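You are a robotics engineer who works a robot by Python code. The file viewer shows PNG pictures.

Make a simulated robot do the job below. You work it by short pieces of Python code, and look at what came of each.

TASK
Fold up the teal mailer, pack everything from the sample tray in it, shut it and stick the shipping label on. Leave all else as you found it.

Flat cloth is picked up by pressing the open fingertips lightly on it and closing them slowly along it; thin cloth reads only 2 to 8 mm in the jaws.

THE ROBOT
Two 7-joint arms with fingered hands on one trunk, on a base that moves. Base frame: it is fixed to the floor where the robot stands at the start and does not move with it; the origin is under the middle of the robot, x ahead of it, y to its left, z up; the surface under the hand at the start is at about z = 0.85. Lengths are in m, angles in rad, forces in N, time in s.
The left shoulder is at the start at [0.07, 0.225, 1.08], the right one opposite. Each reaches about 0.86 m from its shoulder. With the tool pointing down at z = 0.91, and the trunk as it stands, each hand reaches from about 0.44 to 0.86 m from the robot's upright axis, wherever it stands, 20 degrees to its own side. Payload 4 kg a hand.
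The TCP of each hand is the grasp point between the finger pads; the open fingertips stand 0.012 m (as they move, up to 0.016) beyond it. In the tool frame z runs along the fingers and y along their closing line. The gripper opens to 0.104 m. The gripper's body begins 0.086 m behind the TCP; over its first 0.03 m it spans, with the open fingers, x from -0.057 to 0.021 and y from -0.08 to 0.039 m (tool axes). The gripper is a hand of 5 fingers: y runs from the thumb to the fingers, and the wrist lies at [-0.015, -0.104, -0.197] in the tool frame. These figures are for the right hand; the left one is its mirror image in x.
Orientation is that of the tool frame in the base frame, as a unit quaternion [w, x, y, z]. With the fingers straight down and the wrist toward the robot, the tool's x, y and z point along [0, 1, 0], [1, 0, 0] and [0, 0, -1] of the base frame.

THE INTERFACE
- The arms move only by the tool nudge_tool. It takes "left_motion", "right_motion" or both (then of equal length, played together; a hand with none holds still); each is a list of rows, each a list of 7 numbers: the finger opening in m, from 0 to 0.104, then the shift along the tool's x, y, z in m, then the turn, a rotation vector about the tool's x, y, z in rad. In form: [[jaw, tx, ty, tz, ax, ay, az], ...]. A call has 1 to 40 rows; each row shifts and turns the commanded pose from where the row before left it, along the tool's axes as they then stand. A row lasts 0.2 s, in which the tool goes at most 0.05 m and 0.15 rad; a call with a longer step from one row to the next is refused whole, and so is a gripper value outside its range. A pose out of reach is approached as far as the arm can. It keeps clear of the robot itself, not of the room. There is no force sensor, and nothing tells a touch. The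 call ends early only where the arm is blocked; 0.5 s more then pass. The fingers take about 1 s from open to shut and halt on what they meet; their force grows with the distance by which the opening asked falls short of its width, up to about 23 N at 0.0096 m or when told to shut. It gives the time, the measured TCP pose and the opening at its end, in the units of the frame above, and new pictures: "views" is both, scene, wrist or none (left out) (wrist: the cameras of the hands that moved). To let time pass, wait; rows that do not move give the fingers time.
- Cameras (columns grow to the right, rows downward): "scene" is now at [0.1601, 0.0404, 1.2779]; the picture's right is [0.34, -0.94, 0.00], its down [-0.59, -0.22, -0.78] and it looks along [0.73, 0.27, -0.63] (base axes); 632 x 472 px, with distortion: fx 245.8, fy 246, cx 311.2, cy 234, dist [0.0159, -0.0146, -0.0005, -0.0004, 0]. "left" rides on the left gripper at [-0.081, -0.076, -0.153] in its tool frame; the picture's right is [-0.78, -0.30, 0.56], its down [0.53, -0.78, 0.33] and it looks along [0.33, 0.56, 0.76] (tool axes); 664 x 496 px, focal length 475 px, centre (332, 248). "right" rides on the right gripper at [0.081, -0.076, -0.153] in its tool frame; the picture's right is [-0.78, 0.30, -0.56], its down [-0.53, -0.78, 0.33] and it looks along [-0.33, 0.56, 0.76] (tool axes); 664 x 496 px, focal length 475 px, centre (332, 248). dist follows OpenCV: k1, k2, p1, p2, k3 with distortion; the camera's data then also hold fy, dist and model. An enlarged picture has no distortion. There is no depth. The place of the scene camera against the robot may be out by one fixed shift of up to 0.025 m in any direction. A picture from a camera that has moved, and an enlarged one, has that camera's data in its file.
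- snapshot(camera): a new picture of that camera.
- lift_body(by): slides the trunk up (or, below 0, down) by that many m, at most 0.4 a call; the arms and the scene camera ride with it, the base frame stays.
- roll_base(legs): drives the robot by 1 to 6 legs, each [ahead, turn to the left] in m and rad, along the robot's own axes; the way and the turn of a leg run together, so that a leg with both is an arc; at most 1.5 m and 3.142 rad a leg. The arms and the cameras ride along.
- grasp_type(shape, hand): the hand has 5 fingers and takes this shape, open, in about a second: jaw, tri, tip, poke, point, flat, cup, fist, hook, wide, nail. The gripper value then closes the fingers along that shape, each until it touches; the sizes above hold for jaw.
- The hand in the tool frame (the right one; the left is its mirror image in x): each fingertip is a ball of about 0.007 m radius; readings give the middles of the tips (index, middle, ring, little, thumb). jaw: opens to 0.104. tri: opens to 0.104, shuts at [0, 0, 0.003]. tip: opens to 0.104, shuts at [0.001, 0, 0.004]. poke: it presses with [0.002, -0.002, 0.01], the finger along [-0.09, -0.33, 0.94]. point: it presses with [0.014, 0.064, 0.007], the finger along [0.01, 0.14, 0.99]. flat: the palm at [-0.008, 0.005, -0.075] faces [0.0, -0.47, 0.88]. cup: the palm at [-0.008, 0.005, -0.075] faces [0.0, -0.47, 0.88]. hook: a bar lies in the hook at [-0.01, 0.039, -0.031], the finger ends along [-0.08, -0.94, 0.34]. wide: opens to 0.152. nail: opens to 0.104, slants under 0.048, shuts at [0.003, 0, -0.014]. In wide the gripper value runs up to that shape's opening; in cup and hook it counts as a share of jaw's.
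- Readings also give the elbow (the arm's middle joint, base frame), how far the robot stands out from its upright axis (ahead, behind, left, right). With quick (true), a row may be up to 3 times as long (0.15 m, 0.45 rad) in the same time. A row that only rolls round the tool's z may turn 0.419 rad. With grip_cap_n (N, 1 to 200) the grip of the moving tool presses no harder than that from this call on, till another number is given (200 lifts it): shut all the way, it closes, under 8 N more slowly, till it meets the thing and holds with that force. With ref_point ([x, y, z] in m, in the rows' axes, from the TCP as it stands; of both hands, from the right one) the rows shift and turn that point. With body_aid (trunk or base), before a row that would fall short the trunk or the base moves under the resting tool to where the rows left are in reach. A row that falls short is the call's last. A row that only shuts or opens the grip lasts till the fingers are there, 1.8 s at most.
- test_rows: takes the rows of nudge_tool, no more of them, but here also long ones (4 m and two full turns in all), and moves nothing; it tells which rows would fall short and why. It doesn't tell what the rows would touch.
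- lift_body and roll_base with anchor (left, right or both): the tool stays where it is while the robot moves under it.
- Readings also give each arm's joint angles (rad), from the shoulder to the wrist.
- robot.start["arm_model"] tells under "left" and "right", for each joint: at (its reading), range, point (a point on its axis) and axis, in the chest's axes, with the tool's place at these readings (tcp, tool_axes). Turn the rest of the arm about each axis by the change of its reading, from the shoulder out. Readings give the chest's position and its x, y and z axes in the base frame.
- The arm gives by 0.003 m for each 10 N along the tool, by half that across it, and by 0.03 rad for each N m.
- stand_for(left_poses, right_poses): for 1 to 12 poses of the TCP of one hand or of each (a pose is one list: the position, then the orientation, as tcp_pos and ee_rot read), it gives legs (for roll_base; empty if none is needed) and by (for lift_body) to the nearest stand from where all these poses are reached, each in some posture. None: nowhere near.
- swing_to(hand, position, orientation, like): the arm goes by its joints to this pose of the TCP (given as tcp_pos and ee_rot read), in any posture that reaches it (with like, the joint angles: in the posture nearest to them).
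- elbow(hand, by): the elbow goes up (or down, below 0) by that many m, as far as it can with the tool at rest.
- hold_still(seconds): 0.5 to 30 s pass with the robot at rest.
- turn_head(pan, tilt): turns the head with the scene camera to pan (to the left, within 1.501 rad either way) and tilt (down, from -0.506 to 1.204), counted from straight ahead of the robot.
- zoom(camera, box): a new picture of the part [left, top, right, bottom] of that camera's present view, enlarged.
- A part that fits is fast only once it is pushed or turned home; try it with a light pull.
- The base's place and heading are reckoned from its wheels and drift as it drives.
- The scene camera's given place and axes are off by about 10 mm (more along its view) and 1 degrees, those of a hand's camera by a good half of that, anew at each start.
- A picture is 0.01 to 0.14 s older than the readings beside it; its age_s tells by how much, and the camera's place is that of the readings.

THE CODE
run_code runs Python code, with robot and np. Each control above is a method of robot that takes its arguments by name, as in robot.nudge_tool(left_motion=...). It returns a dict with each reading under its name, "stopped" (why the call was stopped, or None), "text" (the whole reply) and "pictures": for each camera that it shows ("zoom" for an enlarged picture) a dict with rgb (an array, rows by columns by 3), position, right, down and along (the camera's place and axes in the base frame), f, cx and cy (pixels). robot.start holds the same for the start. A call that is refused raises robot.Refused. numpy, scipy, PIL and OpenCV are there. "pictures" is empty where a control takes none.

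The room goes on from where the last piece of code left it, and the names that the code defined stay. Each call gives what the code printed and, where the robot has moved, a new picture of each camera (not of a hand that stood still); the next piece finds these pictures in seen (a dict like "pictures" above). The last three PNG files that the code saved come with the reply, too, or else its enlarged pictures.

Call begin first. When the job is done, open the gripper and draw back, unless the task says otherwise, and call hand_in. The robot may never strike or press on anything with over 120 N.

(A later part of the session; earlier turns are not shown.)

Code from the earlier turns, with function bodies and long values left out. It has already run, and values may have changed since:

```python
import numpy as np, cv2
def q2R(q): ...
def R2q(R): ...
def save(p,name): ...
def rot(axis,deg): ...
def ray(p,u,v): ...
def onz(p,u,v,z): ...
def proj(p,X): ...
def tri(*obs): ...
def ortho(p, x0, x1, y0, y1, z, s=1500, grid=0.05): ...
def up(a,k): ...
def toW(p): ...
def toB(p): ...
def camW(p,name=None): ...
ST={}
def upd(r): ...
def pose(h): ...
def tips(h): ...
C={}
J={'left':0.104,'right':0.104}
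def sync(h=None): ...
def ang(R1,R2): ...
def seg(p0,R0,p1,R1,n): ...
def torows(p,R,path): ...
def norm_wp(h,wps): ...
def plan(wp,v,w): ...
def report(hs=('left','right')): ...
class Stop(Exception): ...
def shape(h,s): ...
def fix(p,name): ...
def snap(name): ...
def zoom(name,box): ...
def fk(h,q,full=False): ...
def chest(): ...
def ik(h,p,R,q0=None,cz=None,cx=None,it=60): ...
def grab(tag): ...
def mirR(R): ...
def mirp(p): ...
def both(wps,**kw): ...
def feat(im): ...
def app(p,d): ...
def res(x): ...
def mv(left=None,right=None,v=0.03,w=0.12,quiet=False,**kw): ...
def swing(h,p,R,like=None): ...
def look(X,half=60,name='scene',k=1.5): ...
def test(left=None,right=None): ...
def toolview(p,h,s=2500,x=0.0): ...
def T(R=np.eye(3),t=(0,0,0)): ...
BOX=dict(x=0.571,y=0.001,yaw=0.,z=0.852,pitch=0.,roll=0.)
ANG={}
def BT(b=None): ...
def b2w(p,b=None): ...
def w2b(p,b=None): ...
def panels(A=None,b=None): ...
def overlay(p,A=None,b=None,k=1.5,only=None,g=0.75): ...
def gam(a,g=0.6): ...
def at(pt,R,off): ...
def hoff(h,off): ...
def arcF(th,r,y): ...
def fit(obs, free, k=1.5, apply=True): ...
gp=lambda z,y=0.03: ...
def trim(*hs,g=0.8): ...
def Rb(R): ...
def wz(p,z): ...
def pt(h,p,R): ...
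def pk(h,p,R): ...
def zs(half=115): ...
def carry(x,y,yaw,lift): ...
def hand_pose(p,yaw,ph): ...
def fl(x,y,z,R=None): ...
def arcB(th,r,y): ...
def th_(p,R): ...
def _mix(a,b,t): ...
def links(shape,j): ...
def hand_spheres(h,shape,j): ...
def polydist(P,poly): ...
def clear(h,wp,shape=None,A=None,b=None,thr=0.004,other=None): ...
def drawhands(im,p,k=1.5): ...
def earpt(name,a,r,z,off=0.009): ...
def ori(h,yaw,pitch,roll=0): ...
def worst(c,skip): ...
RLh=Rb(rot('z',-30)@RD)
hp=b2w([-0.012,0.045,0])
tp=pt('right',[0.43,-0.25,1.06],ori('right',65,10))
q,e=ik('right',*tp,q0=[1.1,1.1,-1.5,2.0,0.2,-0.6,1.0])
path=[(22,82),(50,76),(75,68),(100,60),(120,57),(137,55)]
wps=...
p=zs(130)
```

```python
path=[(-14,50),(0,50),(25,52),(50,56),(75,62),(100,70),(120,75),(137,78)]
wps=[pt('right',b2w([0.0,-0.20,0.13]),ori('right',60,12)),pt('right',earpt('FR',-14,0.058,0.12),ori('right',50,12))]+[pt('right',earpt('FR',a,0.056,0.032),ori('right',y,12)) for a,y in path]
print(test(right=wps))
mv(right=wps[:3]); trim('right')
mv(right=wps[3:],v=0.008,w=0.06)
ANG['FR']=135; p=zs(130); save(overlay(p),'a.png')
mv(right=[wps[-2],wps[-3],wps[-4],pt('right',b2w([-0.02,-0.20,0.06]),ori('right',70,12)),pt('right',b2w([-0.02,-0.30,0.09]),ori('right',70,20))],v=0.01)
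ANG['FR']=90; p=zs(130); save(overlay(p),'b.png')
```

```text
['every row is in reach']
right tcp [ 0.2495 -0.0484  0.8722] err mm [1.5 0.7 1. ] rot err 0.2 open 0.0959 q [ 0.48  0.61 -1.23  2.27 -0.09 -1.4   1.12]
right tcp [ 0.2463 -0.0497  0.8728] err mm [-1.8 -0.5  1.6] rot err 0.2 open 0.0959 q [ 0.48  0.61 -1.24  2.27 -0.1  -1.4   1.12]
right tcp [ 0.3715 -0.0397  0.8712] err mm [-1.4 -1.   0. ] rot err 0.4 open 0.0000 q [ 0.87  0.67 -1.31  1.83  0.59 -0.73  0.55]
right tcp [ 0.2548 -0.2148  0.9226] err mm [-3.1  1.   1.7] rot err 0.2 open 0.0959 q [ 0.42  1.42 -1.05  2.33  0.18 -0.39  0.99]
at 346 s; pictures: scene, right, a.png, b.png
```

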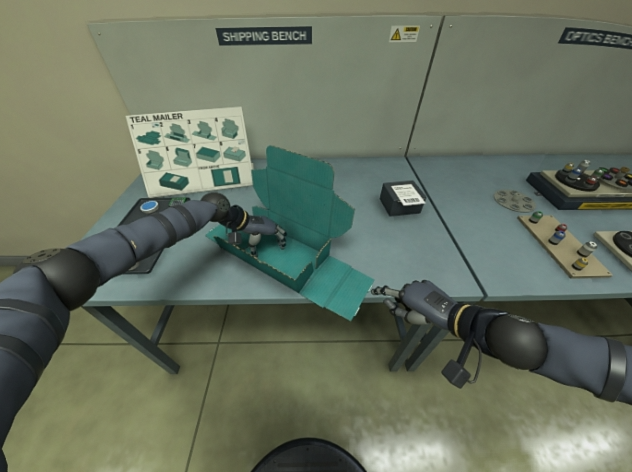

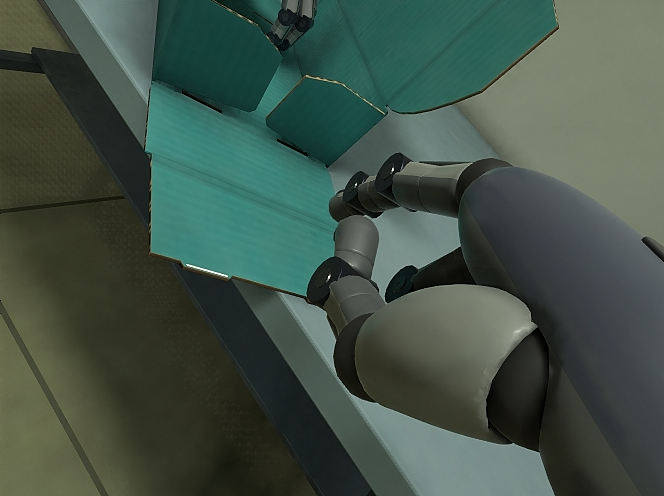

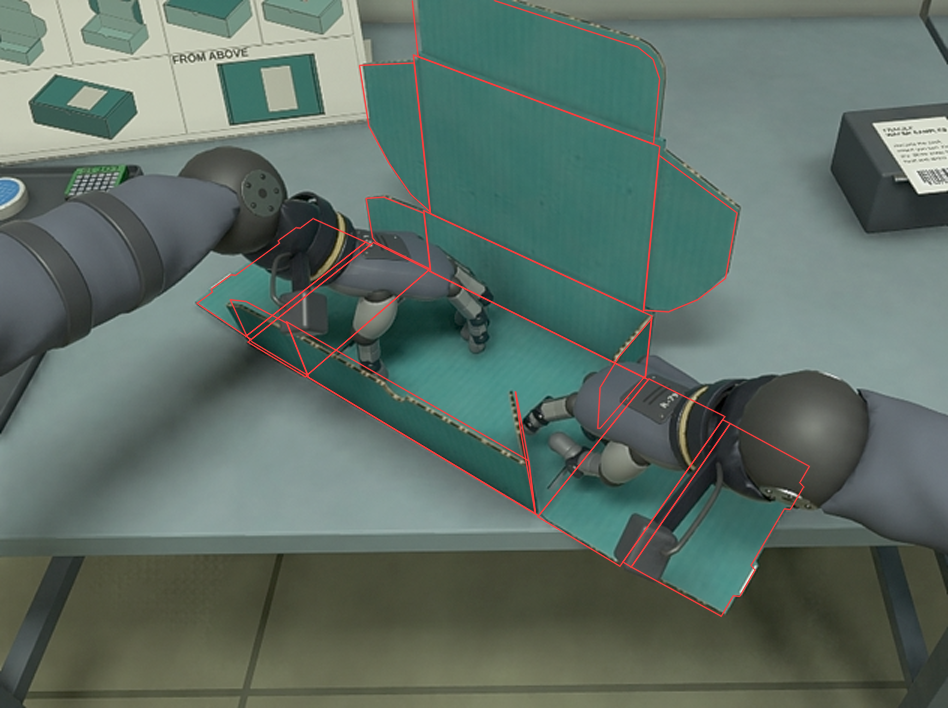

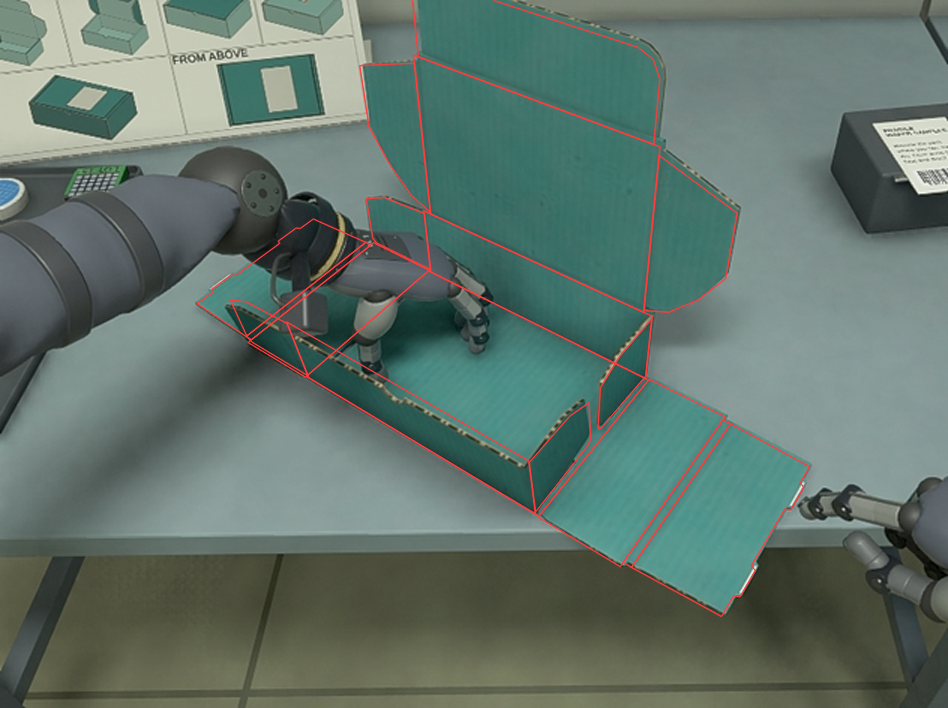

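```python
R=ori('right',45,15)
wps=[pt('right',b2w([-0.06,-0.22,0.13]),R),pt('right',b2w([-0.115,-0.08,0.12]),R),pt('right',b2w([-0.112,-0.075,0.058]),R)]
print(test(right=wps)); mv(right=wps); trim('right')
mv(right=[pt('right',b2w([-0.085,-0.075,0.058]),R),pt('right',b2w([-0.12,-0.085,0.058]),R)],v=0.006)
ANG['F']=88; p=zs(130); save(overlay(p),'a.png')
def sidept(s,al,ph,d,x,off=0.009):
    a=np.radians(al);b=np.radians(al+ph/2);c=np.radians(al+ph)
    u=0.073*np.cos(a)+0.007*np.cos(b)+d*np.cos(c)+off*np.sin(c); z=0.073*np.sin(a)+0.007*np.sin(b)+d*np.sin(c)-off*np.cos(c)
    return b2w([x,s*(0.124+u),z])
PATHA=[(-8,0,0.056,-0.05,60,40),(0,0,0.056,-0.05,60,40),(20,15,0.052,-0.045,62,38),(45,22,0.05,-0.035,66,34),(70,28,0.05,-0.025,70,28),(90,32,0.05,-0.02,74,20),(91,60,0.05,-0.02,76,12),(91,90,0.05,-0.02,78,0),(91,110,0.05,-0.02,78,-8)]
wA=[]
for al,ph,d_,x,yaw,pitch in PATHA:
    wp=pt('right',sidept(-1,al,ph,d_,x),ori('right',yaw,pitch)); wA.append(wp)
    print(al,ph,clear('right',wp,A=dict(ANG,SR=max(al,0),IR=ph),thr=0.008))
print(test(right=[pt('right',b2w([-0.13,-0.27,0.06]),ori('right',60,40)),pt('right',b2w([-0.11,-0.28,-0.03]),ori('right',60,40))]+wA))
```

```text
['right hand would fall short: row 1 (row 1: joint 4 at its end (1 is at the shoulder); short by 0.04 m and 0.157 rad; another posture of the arm reaches the last pose; with body_aid the robot looks for a place from which the rows are in reach)']
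EXTRA {'right hand out of reach, approached as far as the arm can': 'row 3 (row 3: joint 4 at its end (1 is at the shoulder); short by 0.019 m and 0.07 rad)'}
STOPPED None
right tcp [ 0.2544 -0.1518  0.9479] err mm [ -40.4 -193.6   53.9] rot err 10.5 open 0.0959 q [ 0.49  1.09 -1.01  2.51  0.17 -1.1   1.08]
Traceback (most recent call last):
  File "code59", line 4, in <module>
    print(test(right=wps)); mv(right=wps); trim('right')
                            ~~^^^^^^^^^^^
Stop: None
at 347 s; pictures: scene, right
```

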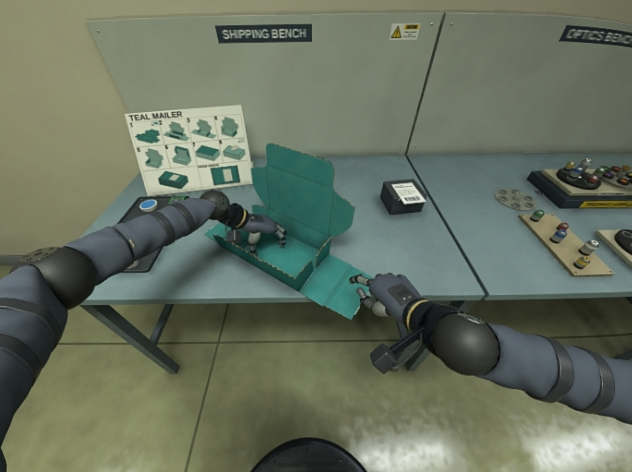

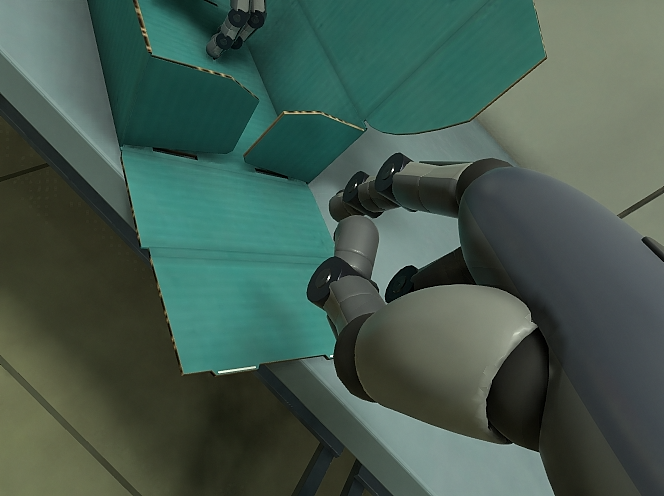

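```python
src10=r'''
def go(left=None,right=None,**kw):
    t=test(left=left,right=right)
    if t!=['every row is in reach']: print(t); raise Stop('not in reach')
    return mv(left=left,right=right,**kw)
def sidept(s,al,ph,d,x,off=0.009):
    a=np.radians(al);b=np.radians(al+ph/2);c=np.radians(al+ph)
    u=0.073*np.cos(a)+0.007*np.cos(b)+d*np.cos(c)+off*np.sin(c); z=0.073*np.sin(a)+0.007*np.sin(b)+d*np.sin(c)-off*np.cos(c)
    return b2w([x,s*(0.124+u),z])
'''
open('h9.py','w').write(src10); exec(src10)
R=ori('right',55,8)
wps=[pt('right',b2w([-0.04,-0.14,0.13]),R),pt('right',b2w([-0.112,-0.075,0.12]),R),pt('right',b2w([-0.112,-0.075,0.058]),R)]
print([clear('right',w_) for w_ in wps]); go(right=wps); trim('right')
print(clear('right',pt('right',b2w([-0.085,-0.075,0.058]),R),A=dict(ANG,F=93)))
go(right=[pt('right',b2w([-0.085,-0.075,0.058]),R),pt('right',b2w([-0.12,-0.085,0.058]),R)],v=0.006)
ANG['F']=88; p=zs(130); save(overlay(p),'a.png')
PATHA=[(-8,0,0.056,-0.05,60,40),(0,0,0.056,-0.05,60,40),(20,15,0.052,-0.045,62,38),(45,22,0.05,-0.035,68,34),(70,28,0.05,-0.025,74,28),(90,32,0.05,-0.02,78,20),(91,60,0.05,-0.02,78,12),(91,90,0.05,-0.02,78,0),(91,110,0.05,-0.02,78,-8)]
wA=[]
for al,ph,d_,x,yaw,pitch in PATHA:
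    wp=pt('right',sidept(-1,al,ph,d_,x),ori('right',yaw,pitch)); wA.append(wp)
    print(al,ph,clear('right',wp,A=dict(ANG,SR=max(al,0),IR=ph),thr=0.008))
pre=[pt('right',b2w([-0.125,-0.16,0.04]),ori('right',60,25)),pt('right',b2w([-0.115,-0.24,-0.0]),ori('right',60,35)),pt('right',b2w([-0.105,-0.27,-0.035]),ori('right',60,40))]
print([clear('right',w_) for w_ in pre]); print(test(right=pre+wA))
```

```text
[{}, {}, {}]
right tcp [0.3002 0.032  0.8973] err mm [ 1.8  0.1 -4.1] rot err 0.3 open 0.0959 q [ 0.76  0.37 -1.27  2.05  0.18 -1.46  1.05]
right tcp [0.2979 0.0324 0.9022] err mm [-0.5  0.4  0.8] rot err 0.3 open 0.0959 q [ 0.76  0.37 -1.26  2.06  0.18 -1.47  1.05]
{'F:i2': 3.0, 'F:itip': -0.5}
right tcp [0.2862 0.028  0.9046] err mm [ 0.1 -0.3  3.2] rot err 0.3 open 0.0000 q [ 0.74  0.38 -1.26  2.1   0.16 -1.5   1.05]
-8 0 {'IR:i1': 4.9, 'IR:i2': 4.9}
0 0 {'IR:i1': 7.5, 'IR:i2': -7.5, 'IR:itip': -6.8}
20 15 {'IR:i2': 0.3, 'IR:itip': 0.5}
45 22 {'IR:i2': 7.3, 'IR:itip': 0.5}
70 28 {'IR:itip': 0.5}
90 32 {'IR:itip': 0.5}
91 60 {'IR:itip': 0.5}
91 90 {'IR:itip': 0.5}
91 110 {'IR:itip': 0.5}
[{}, {}, {}]
['every row is in reach']
at 353 s; pictures: scene, right, a.png
```

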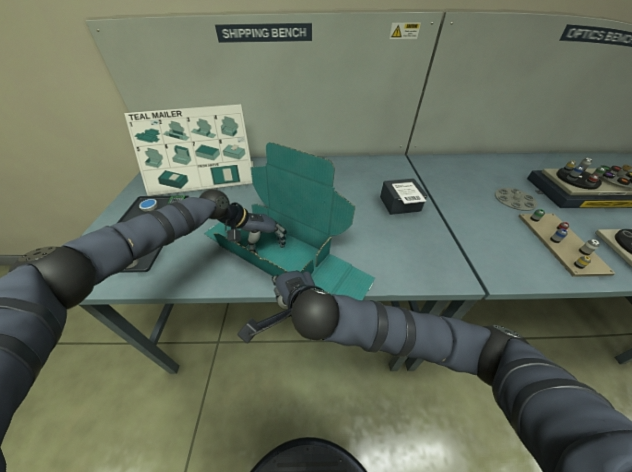

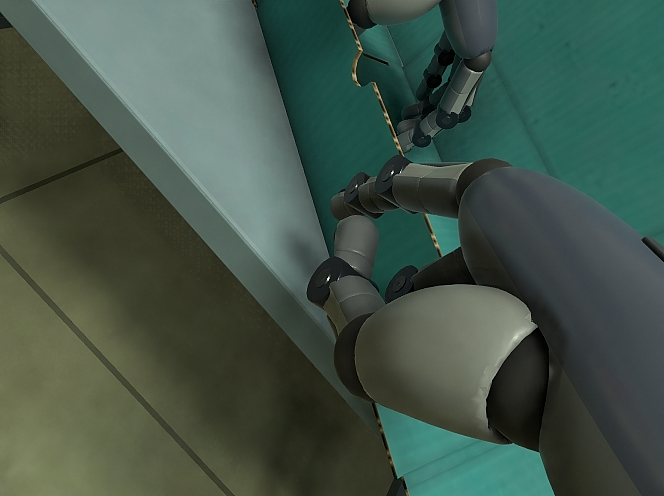

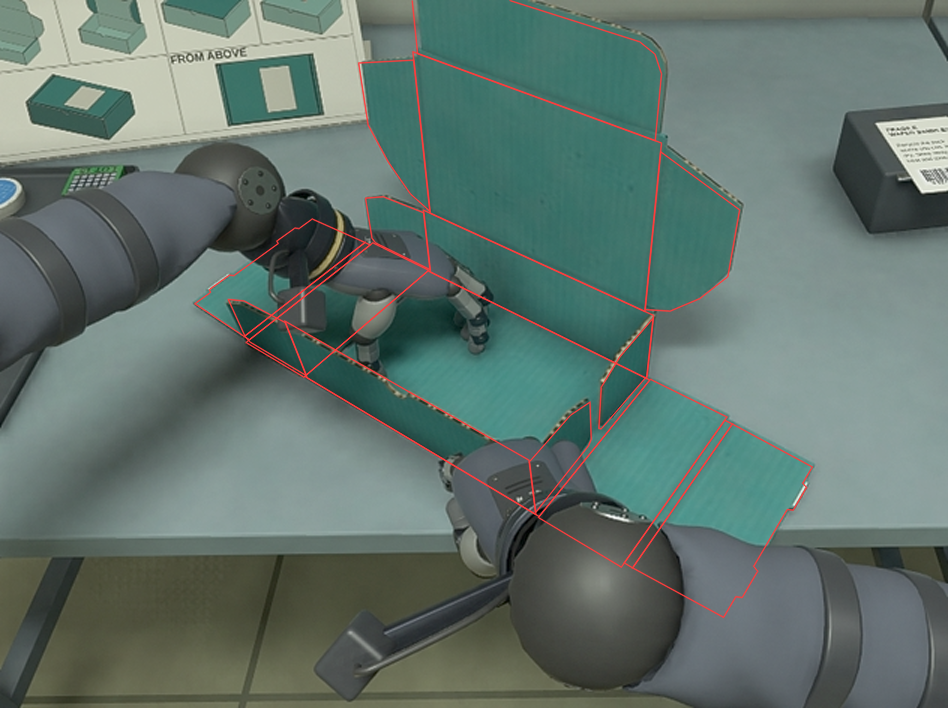

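```python
src10+=r'''
def sweep(h,wps,thr=0.003,A=None,shape=None):
    path=plan({h:wps},0.01,0.06)[h]; out={}
    for i,w_ in enumerate(path):
        for k,d in clear(h,w_,thr=thr,A=A,shape=shape).items():
            if d<out.get(k,(99,))[0]: out[k]=(d,'%d/%d'%(i+1,len(path)))
    return out
'''
open('h9.py','w').write(src10); exec(src10)
s_=sweep('right',pre+wA[:1]); print(s_)
assert not s_
go(right=pre+wA[:1]); trim('right')
go(right=wA[1:4],v=0.008,w=0.05)
ANG.update(SR=45,IR=22); p=zs(130); save(overlay(p),'a.png')
go(right=wA[4:6],v=0.008,w=0.05)
ANG.update(SR=90,IR=32); p=zs(130); save(overlay(p),'b.png')
```

```text
{}
right tcp [ 0.2591 -0.1541  0.7877] err mm [-1.2 -2.4  3.3] rot err 0.4 open 0.0000 q [ 0.24  0.98 -1.34  1.93 -1.3  -0.73  2.08]
right tcp [ 0.2595 -0.1506  0.7846] err mm [-0.8  1.1  0.2] rot err 0.2 open 0.0000 q [ 0.24  0.97 -1.33  1.92 -1.32 -0.73  2.1 ]
right tcp [ 0.3026 -0.1252  0.9191] err mm [-0.4  1.1  1.7] rot err 0.5 open 0.0957 q [ 0.65  1.12 -1.35  2.24 -0.44 -0.58  1.49]
right tcp [ 0.3776 -0.0583  0.9569] err mm [ 0.2  1.5 -0.9] rot err 0.2 open 0.0957 q [ 1.35  0.84 -1.72  2.    0.52 -0.55  0.96]
at 365 s; pictures: scene, right, a.png, b.png
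```

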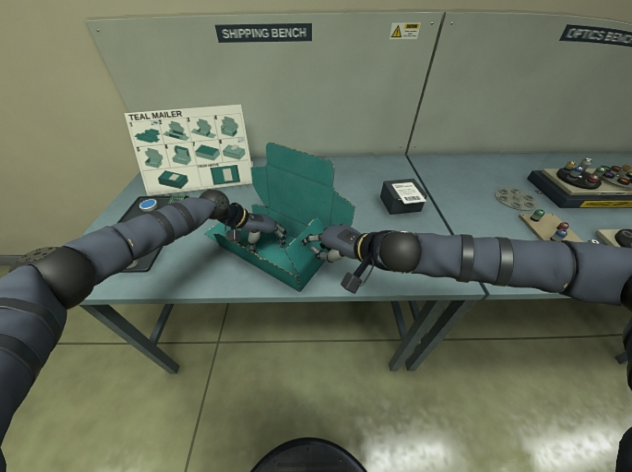

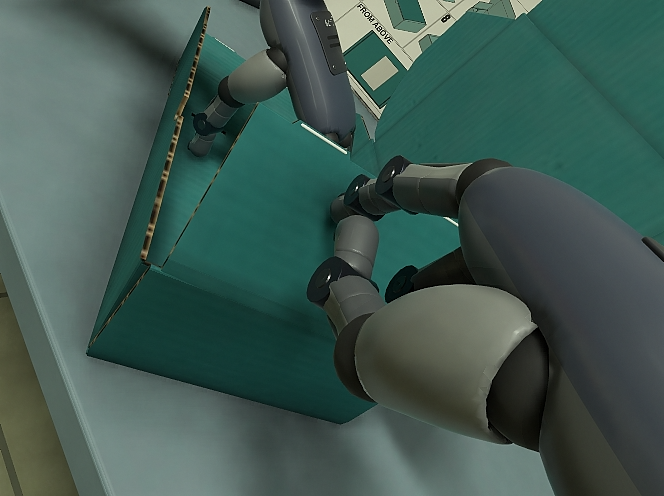

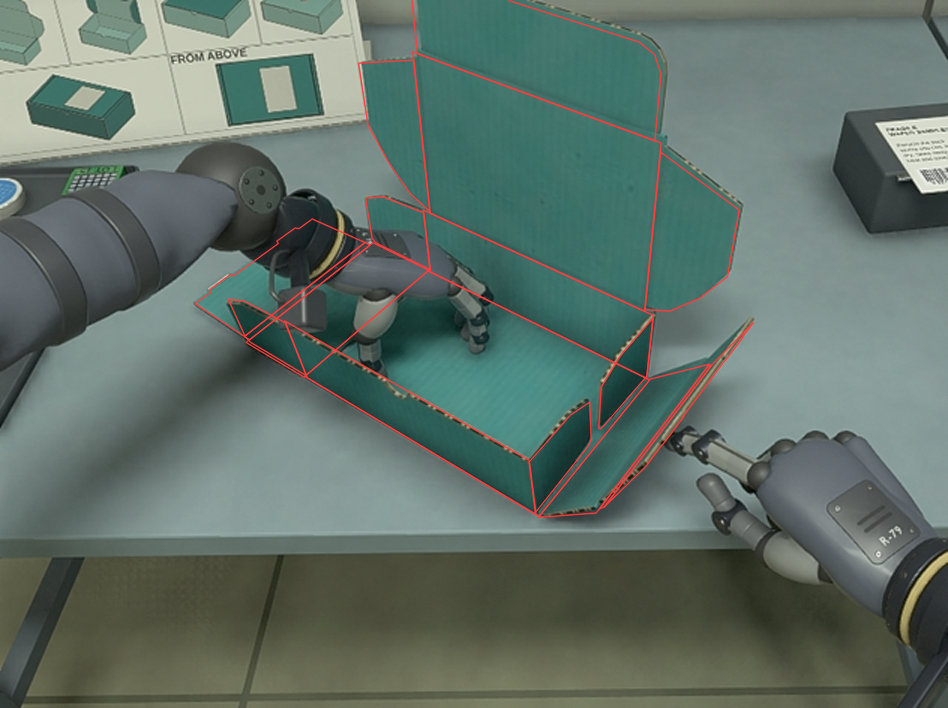

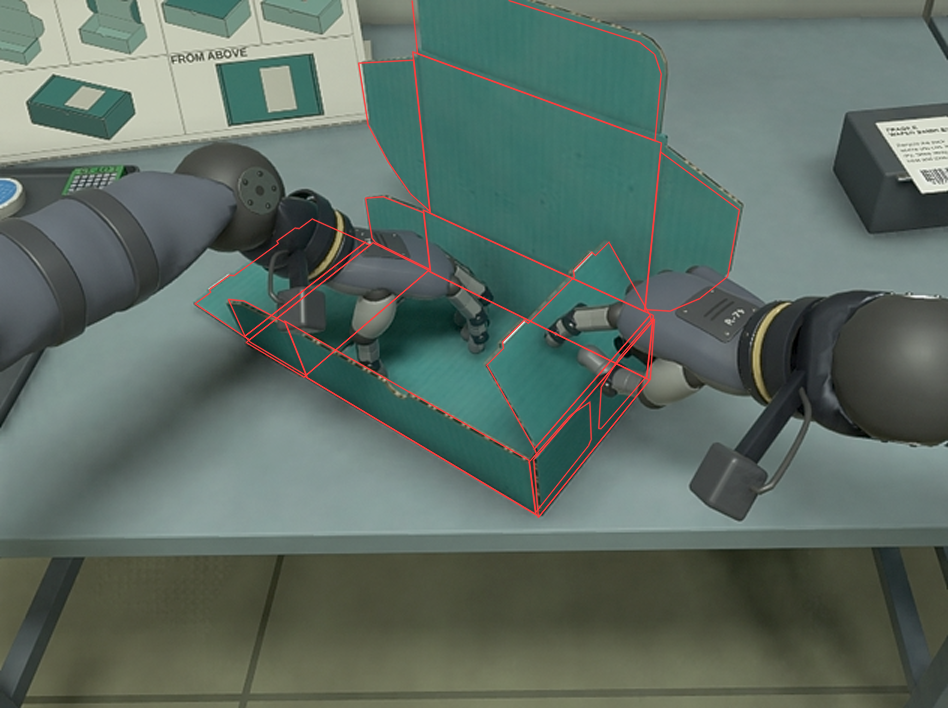

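```python
go(right=wA[6:],v=0.008,w=0.05)
ANG.update(SR=90,IR=110); p=zs(130); save(overlay(p),'a.png'); save(overlay(snap('left')),'c.png')
rel=[wA[7],wA[6],pt('right',sidept(-1,75,50,0.05,-0.02),ori('right',78,18)),pt('right',sidept(-1,55,45,0.05,-0.02),ori('right',78,25)),pt('right',b2w([-0.02,-0.24,0.125]),ori('right',80,25))]
go(right=rel,v=0.012,w=0.06)
ANG.update(SR=52,IR=50); p=zs(130); save(overlay(p),'b.png')
```

```text
right tcp [ 0.3952 -0.0309  0.9285] err mm [-0.6  1.3  0.5] rot err 0.5 open 0.0000 q [ 1.62  0.46 -1.93  1.63  1.31 -0.77  0.57]
right tcp [ 0.3025 -0.1696  0.9505] err mm [ 0.4  1.9 -0.4] rot err 0.3 open 0.0959 q [ 1.26  1.3  -1.77  2.21  0.33 -0.24  0.95]
at 372 s; pictures: scene, right, a.png, c.png, b.png
```

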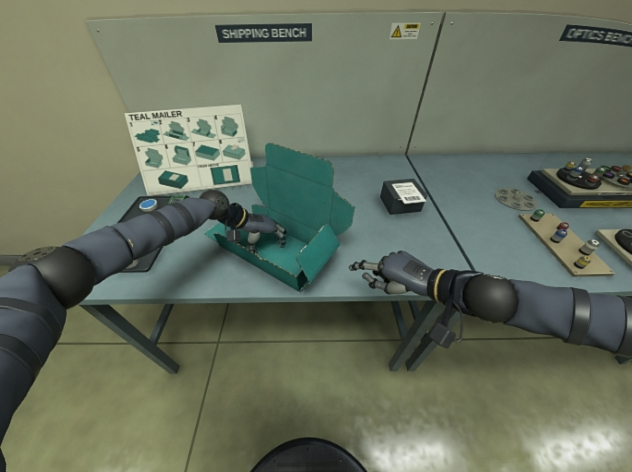

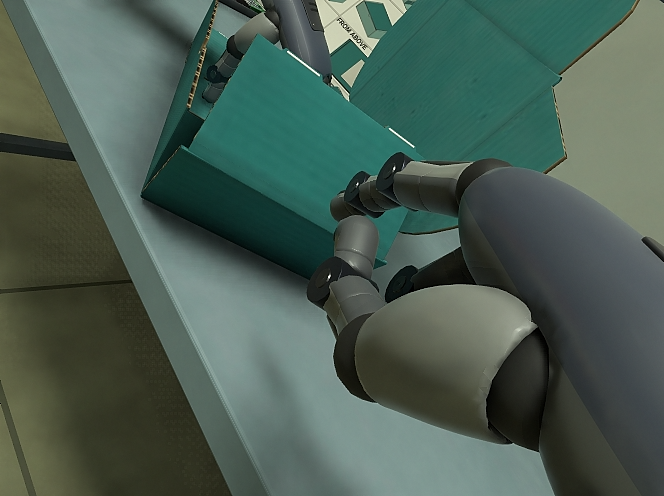

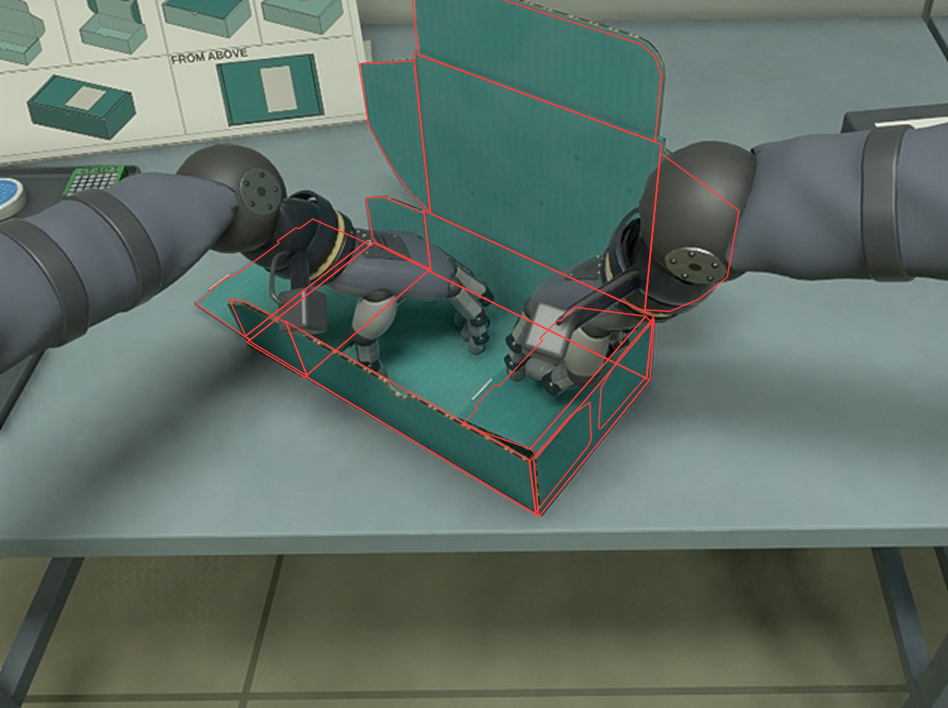

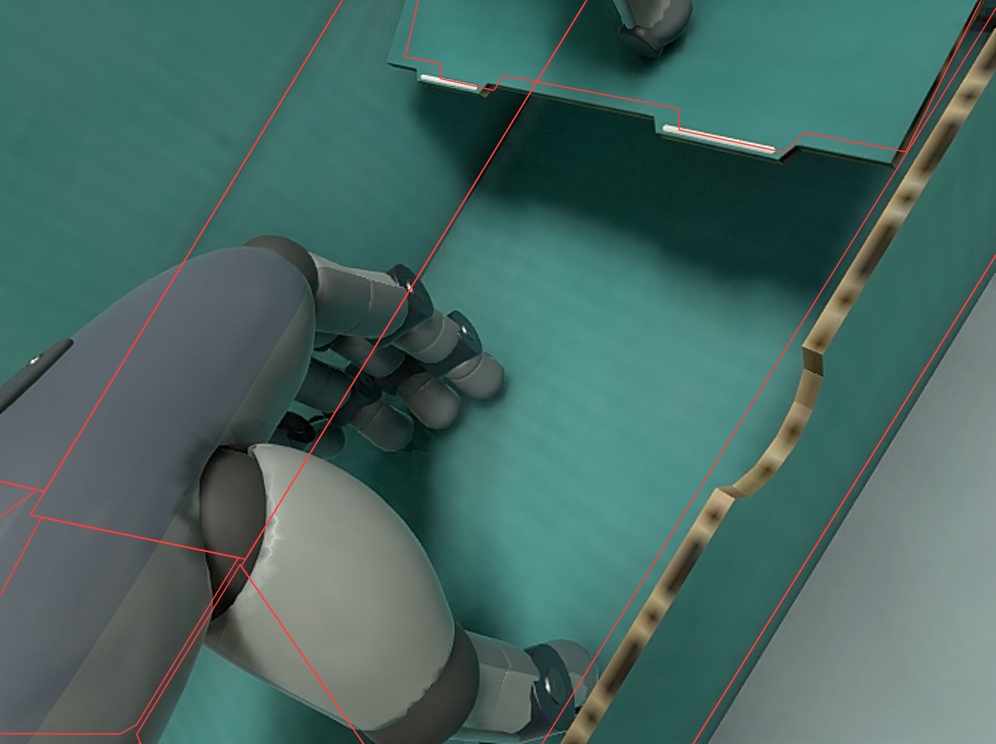

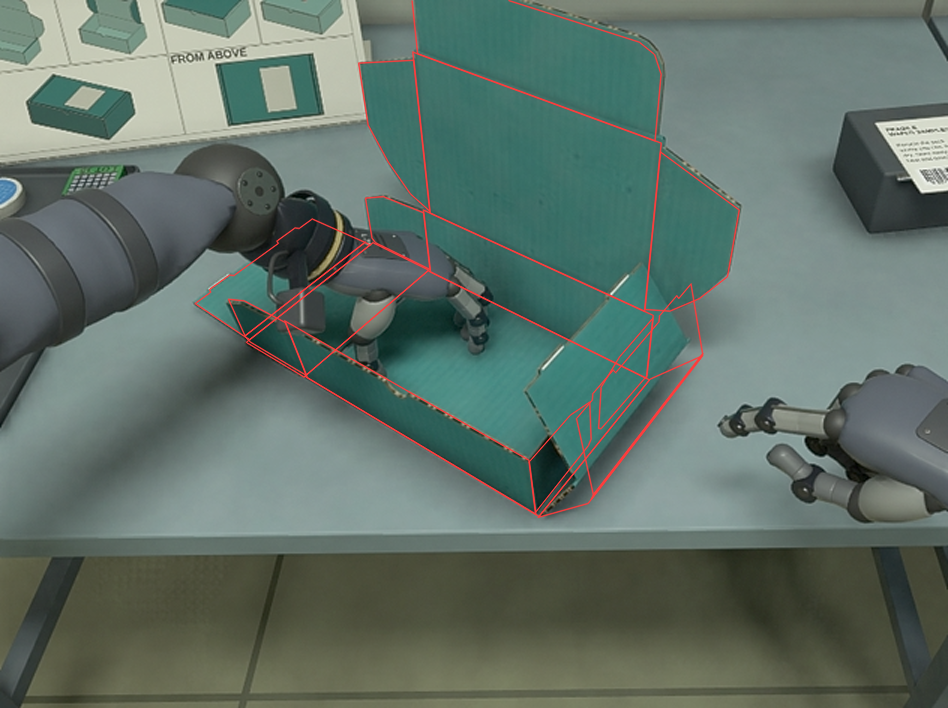

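```python
ANG.update(SR=62,IR=70)
fit([(p,'IR',1,527,392),(p,'IR',10,642,265),(p,'SR',1,577,482),(p,'SR',2,689,341)],['SR','IR'])
src10+=r'''
def pinchpose(h,tp,fp,yaw=90):
    # thumb tip centre at tp, index/middle tip centres at fp (world); tool y along fp-tp, tool x level
    y=fp-tp; D=np.linalg.norm(y); y=y/D
    x=np.cross([0,0,1.],y); x/=np.linalg.norm(x); z=np.cross(x,y)
    R=np.stack([x,y,z],1); j=max(D-0.015,0)
    return ((tp+fp)/2-R@np.array([0,0,0.003]),R,j)
def outerpt(s,al,r,x,off=0.009):
    a=np.radians(al); return b2w([x,s*(0.124+r*np.cos(a)+off*np.sin(a)),r*np.sin(a)-off*np.cos(a)])
'''
open('h9.py','w').write(src10); exec(src10)
PB=[(62,72,0.058,0.055),(76,80,0.058,0.052),(90,90,0.058,0.05),(90,110,0.055,0.05),(90,130,0.05,0.05),(90,150,0.045,0.048),(90,165,0.04,0.046),(90,180,0.036,0.044)]
wB=[]
for al,ph,r_,d_ in PB:
    wp=pinchpose('right',outerpt(-1,al,r_,-0.012),sidept(-1,al,ph,d_,-0.012)); wB.append(wp)
    print(al,ph,'j %.3f tilt %.0f'%(wp[2],np.degrees(np.arcsin(wp[1][2,1]))),clear('right',wp,'jaw',A=dict(ANG,SR=al,IR=ph),thr=0.006))
print(test(right=wB))
```

```text
{'SR': 64.1, 'IR': 59.6} res [-2.  1.  2.  0. -5.  5. -1.  0.]
62 72 j 0.063 tilt 64 {'SR:ttip': 0.3, 'IR:itip': 0.0, 'IR:mtip': -0.4, 'IR:rtip': 3.3}
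76 80 j 0.059 tilt 45 {'SR:ttip': 0.3, 'IR:itip': 0.0, 'IR:mtip': -0.4, 'IR:rtip': 3.3}
90 90 j 0.055 tilt 24 {'FR:ttip': 3.2, 'SR:ttip': 0.2, 'PR:ttip': 6.0, 'IR:itip': 0.0, 'IR:mtip': -0.4, 'IR:rtip': 3.2}
90 110 j 0.051 tilt 12 {'FR:ttip': 3.1, 'SR:t2': 5.4, 'SR:ttip': 0.1, 'PR:t2': 5.4, 'PR:ttip': 5.2, 'IR:itip': 0.1, 'IR:mtip': -0.4, 'IR:rtip': 3.1}
90 130 j 0.044 tilt 1 {'FR:ttip': 3.0, 'SR:t2': 2.2, 'SR:ttip': 0.0, 'PR:t2': 2.5, 'PR:ttip': 3.0, 'IR:itip': 0.1, 'IR:mtip': -0.3, 'IR:rtip': 2.8}
90 150 j 0.033 tilt -9 {'FR:t2': 4.0, 'FR:ttip': 2.9, 'SR:t2': -0.4, 'SR:ttip': -0.1, 'PR:t2': -0.4, 'PR:ttip': 3.3, 'IR:itip': 0.2, 'IR:mtip': -0.1, 'IR:rtip': 2.4, 'IR:t2': 5.8}
90 165 j 0.022 tilt -13 {'FR:t2': 3.3, 'FR:ttip': 2.9, 'SR:t2': -1.1, 'SR:ttip': -0.1, 'PR:t2': -0.9, 'IR:itip': 0.3, 'IR:mtip': 0.0, 'IR:rtip': 1.9}
90 180 j 0.011 tilt -16 {'FR:itip': 4.4, 'FR:mtip': 5.2, 'FR:t2': 3.7, 'FR:ttip': 2.9, 'BR:rtip': 5.3, 'SR:t2': -0.4, 'SR:ttip': -0.1, 'PR:t2': 0.1, 'IR:itip': 0.4, 'IR:mtip': 0.2, 'IR:rtip': 1.3}
['every row is in reach']
at 372 s; pictures: scene
```

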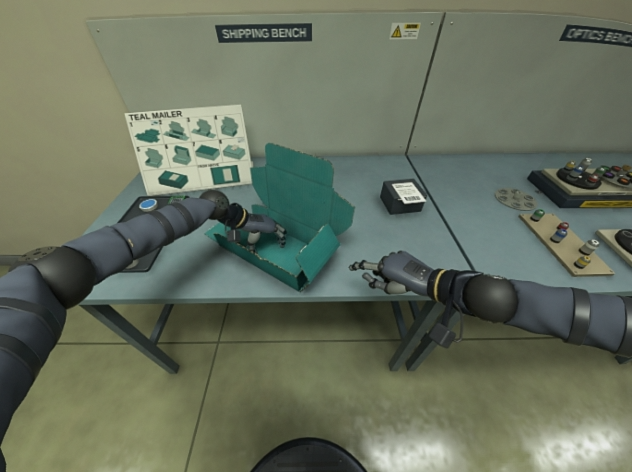

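```python
PB=[(64,62,0.058,0.052),(77,76,0.058,0.052),(90,90,0.056,0.05),(90,110,0.052,0.05),(90,130,0.046,0.048),(90,150,0.04,0.045),(90,165,0.036,0.042),(90,180,0.034,0.041)]
wB=[pinchpose('right',outerpt(-1,al,r_,-0.012),sidept(-1,al,ph,d_,-0.012)) for al,ph,r_,d_ in PB]
for wp,(al,ph,_,_) in zip(wB,PB): print(al,ph,'j %.3f tilt %.0f'%(wp[2],np.degrees(np.arcsin(wp[1][2,1]))),worst(clear('right',wp,'jaw',A=dict(ANG,SR=al,IR=ph),thr=0.02),['tip']))
a0=(wB[0][0]-0.04*wB[0][1][:,2],wB[0][1],wB[0][2])
go(right=[(a0[0]-0.03*a0[1][:,2]+[0,0,0.02],a0[1])]); shape('right','jaw')
go(right=[a0]); trim('right'); print(clear('right',C['right']+(J['right'],)))
go(right=wB[:3],v=0.006,w=0.05)
ANG.update(SR=90,IR=90); p=zs(130); save(overlay(p),'a.png')
go(right=wB[3:6],v=0.004,w=0.04)
ANG.update(SR=90,IR=150); p=zs(130); save(overlay(p),'b.png'); save(overlay(snap('left')),'c.png')
```

```text
64 62 j 0.061 tilt 71 (9, 'IR:i2')
77 76 j 0.059 tilt 47 (9, 'IR:i2')
90 90 j 0.056 tilt 26 (9, 'FR:t2')
90 110 j 0.052 tilt 14 (6.0, 'SR:t2')
90 130 j 0.043 tilt 6 (4.2, 'SR:t2')
90 150 j 0.031 tilt 0 (3.8, 'SR:t2')
90 165 j 0.021 tilt -1 (4.8, 'SR:t2')
90 180 j 0.010 tilt -5 (4.2, 'IR:i2')
right tcp [ 0.3549 -0.1038  0.9793] err mm [ 1.2  1.3 -1.1] rot err 0.5 open 0.0959 q [ 0.1   0.66 -0.44  1.76 -0.31  0.59  1.02]
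right tcp [ 0.3705 -0.0797  0.9492] err mm [ 0.6  2.2 -1.2] rot err 0.4 open 0.0656 q [ 0.15  0.56 -0.5   1.63 -0.34  0.62  0.97]
right tcp [ 0.3692 -0.0814  0.95  ] err mm [-0.7  0.6 -0.4] rot err 0.2 open 0.0621 q [ 0.16  0.58 -0.5   1.64 -0.34  0.62  0.98]
{}
right tcp [ 0.4173 -0.0151  0.9265] err mm [-0.1 -1.1  0.3] rot err 0.3 open 0.0565 q [ 1.5   0.64 -2.02  1.7  -0.09 -0.13  1.6 ]
right tcp [ 0.4125 -0.0207  0.8963] err mm [-0.6 -0.5  1.1] rot err 0.2 open 0.0345 q [ 1.5   0.48 -1.91  1.54  1.38 -0.56  0.21]
at 388 s; pictures: scene, right, a.png, b.png, c.png
```

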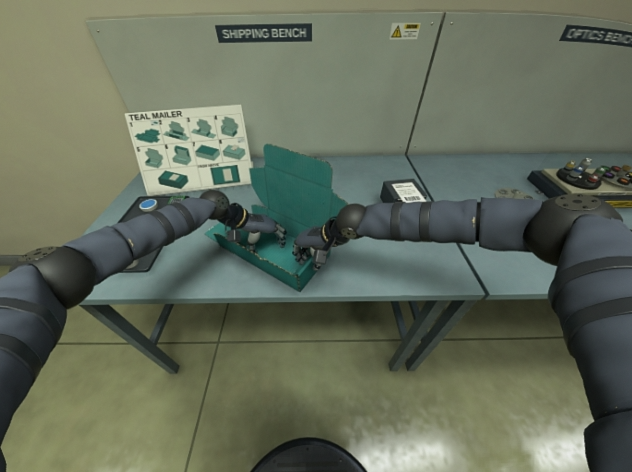

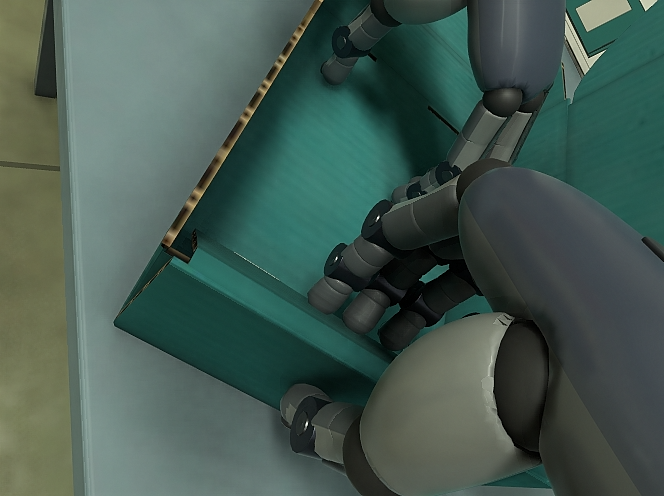

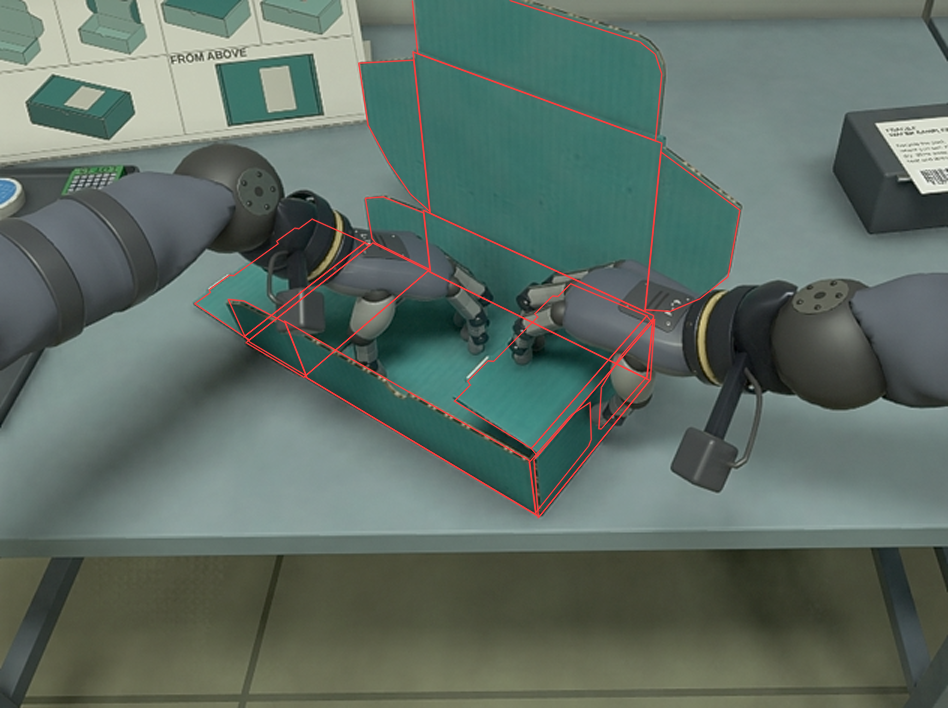

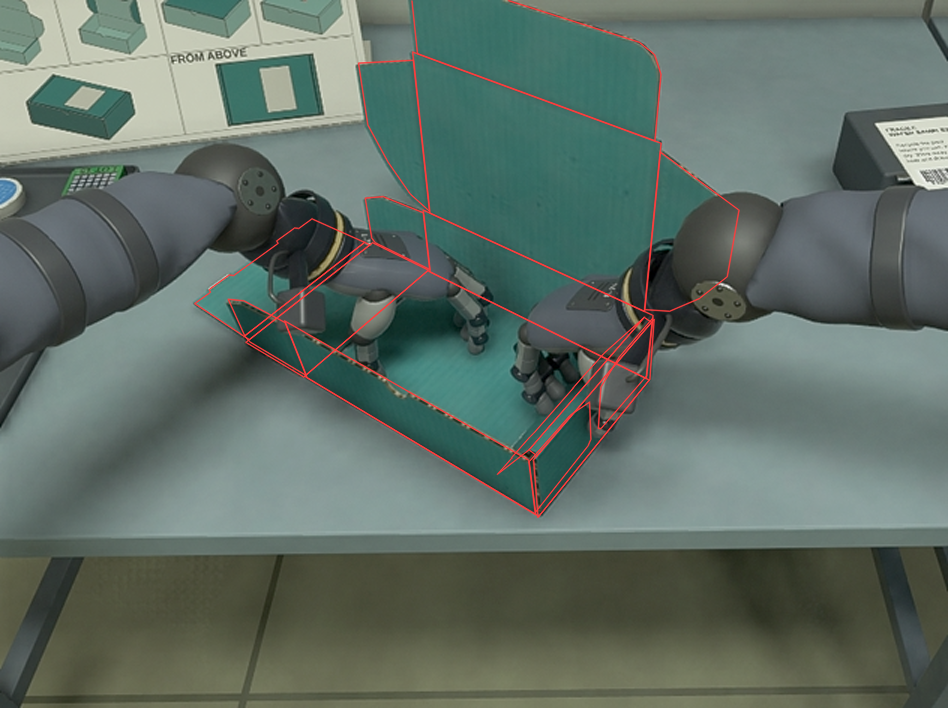

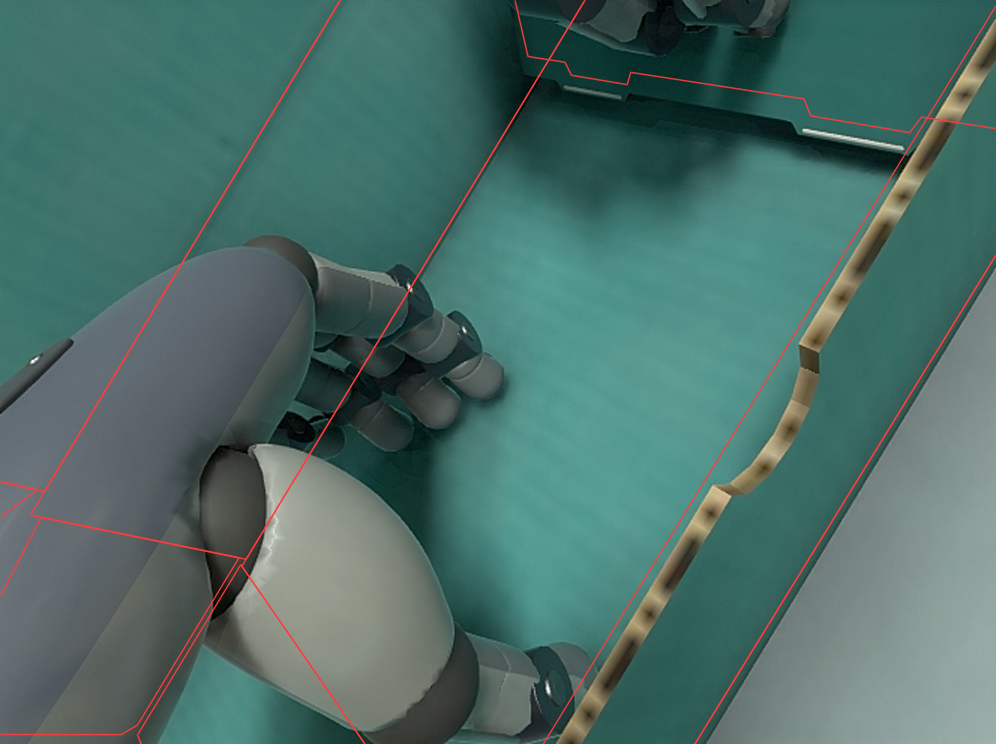

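```python
ims=[]
def lz(): return gam(zoom('left',[320,0,664,200])['rgb'],.6)[0:400]
go(right=wB[6:7],v=0.003,w=0.03); ims.append(lz())
go(right=wB[7:8],v=0.003,w=0.03); ims.append(lz())
go(right=[(None,None,0.0)]); ims.append(lz())
save(np.vstack(ims),'a.png')
```

```text
right tcp [ 0.4098 -0.025   0.8932] err mm [-0.3 -0.5  2.4] rot err 0.1 open 0.0224 q [ 1.5   0.49 -1.91  1.55  1.38 -0.57  0.21]
right tcp [ 0.4085 -0.0259  0.8939] err mm [1.3 2.7 5.9] rot err 0.8 open 0.0211 q [ 1.51  0.46 -1.91  1.52  1.44 -0.63  0.17]
right tcp [ 0.4082 -0.0264  0.8938] err mm [1.  2.3 5.8] rot err 0.8 open 0.0208 q [ 1.51  0.46 -1.91  1.52  1.44 -0.63  0.17]
at 391 s; pictures: scene, right, a.png
```

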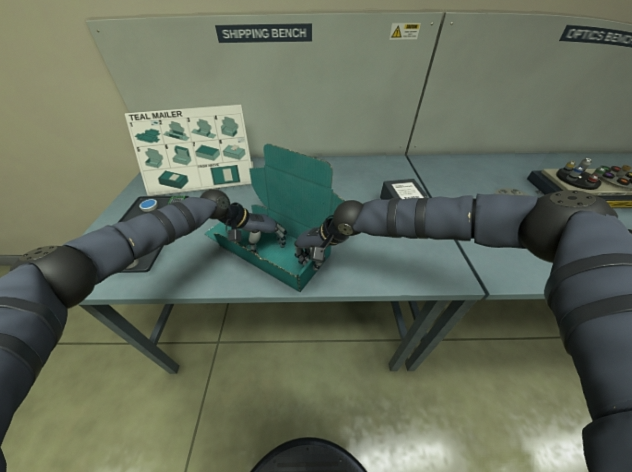

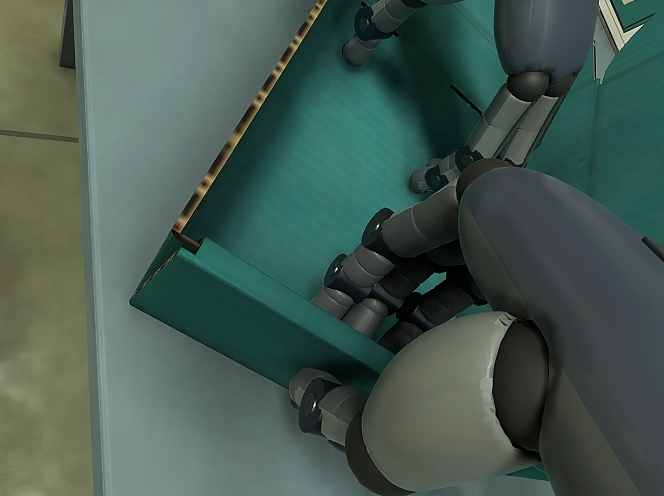

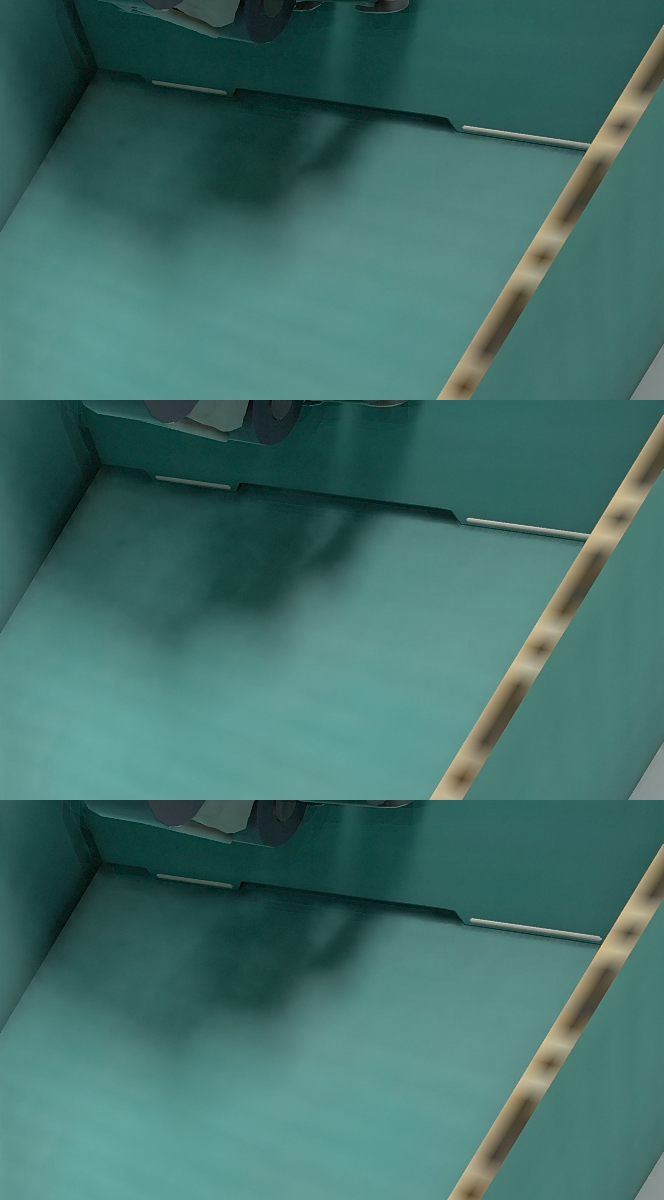

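```python
ims=[]
p0=C['right'][0].copy()
for dz in (0.005,0.008,0.011):
    go(right=[(p0+[0,0,dz],None)],v=0.002); ims.append(lz())
save(np.vstack(ims),'a.png'); print(ST['right_fingertips']); report()
```

```text
right tcp [ 0.4077 -0.0268  0.8945] err mm [0.5 1.9 1.5] rot err 0.6 open 0.0204 q [ 1.51  0.46 -1.91  1.52  1.44 -0.64  0.17]
right tcp [ 0.4067 -0.0276  0.8964] err mm [-0.5  1.   0.4] rot err 0.6 open 0.0196 q [ 1.52  0.46 -1.91  1.52  1.45 -0.64  0.17]
right tcp [ 0.4079 -0.028   0.8979] err mm [ 0.7  0.6 -1.1] rot err 0.6 open 0.0194 q [ 1.52  0.46 -1.9   1.52  1.45 -0.65  0.17]
[[0.0049, 0.0173, 0.0035], [-0.0112, 0.0179, 0.0038], [-0.0281, 0.0167, -0.0001], [-0.0438, 0.0149, -0.0122], [-0.0004, -0.0137, 0.0018]]
left tcp [0.501  0.1043 0.8645] err mm [ 0.3 -2.4  5.5] rot err 0.8 open 0.0692 q [ 1.25  0.44 -1.52  0.98  1.86 -0.82 -0.83]
right tcp [ 0.4079 -0.028   0.8979] err mm [ 0.7  0.6 -1.1] rot err 0.6 open 0.0194 q [ 1.52  0.46 -1.9   1.52  1.45 -0.65  0.17]
at 393 s; pictures: scene, right, left, a.png
```

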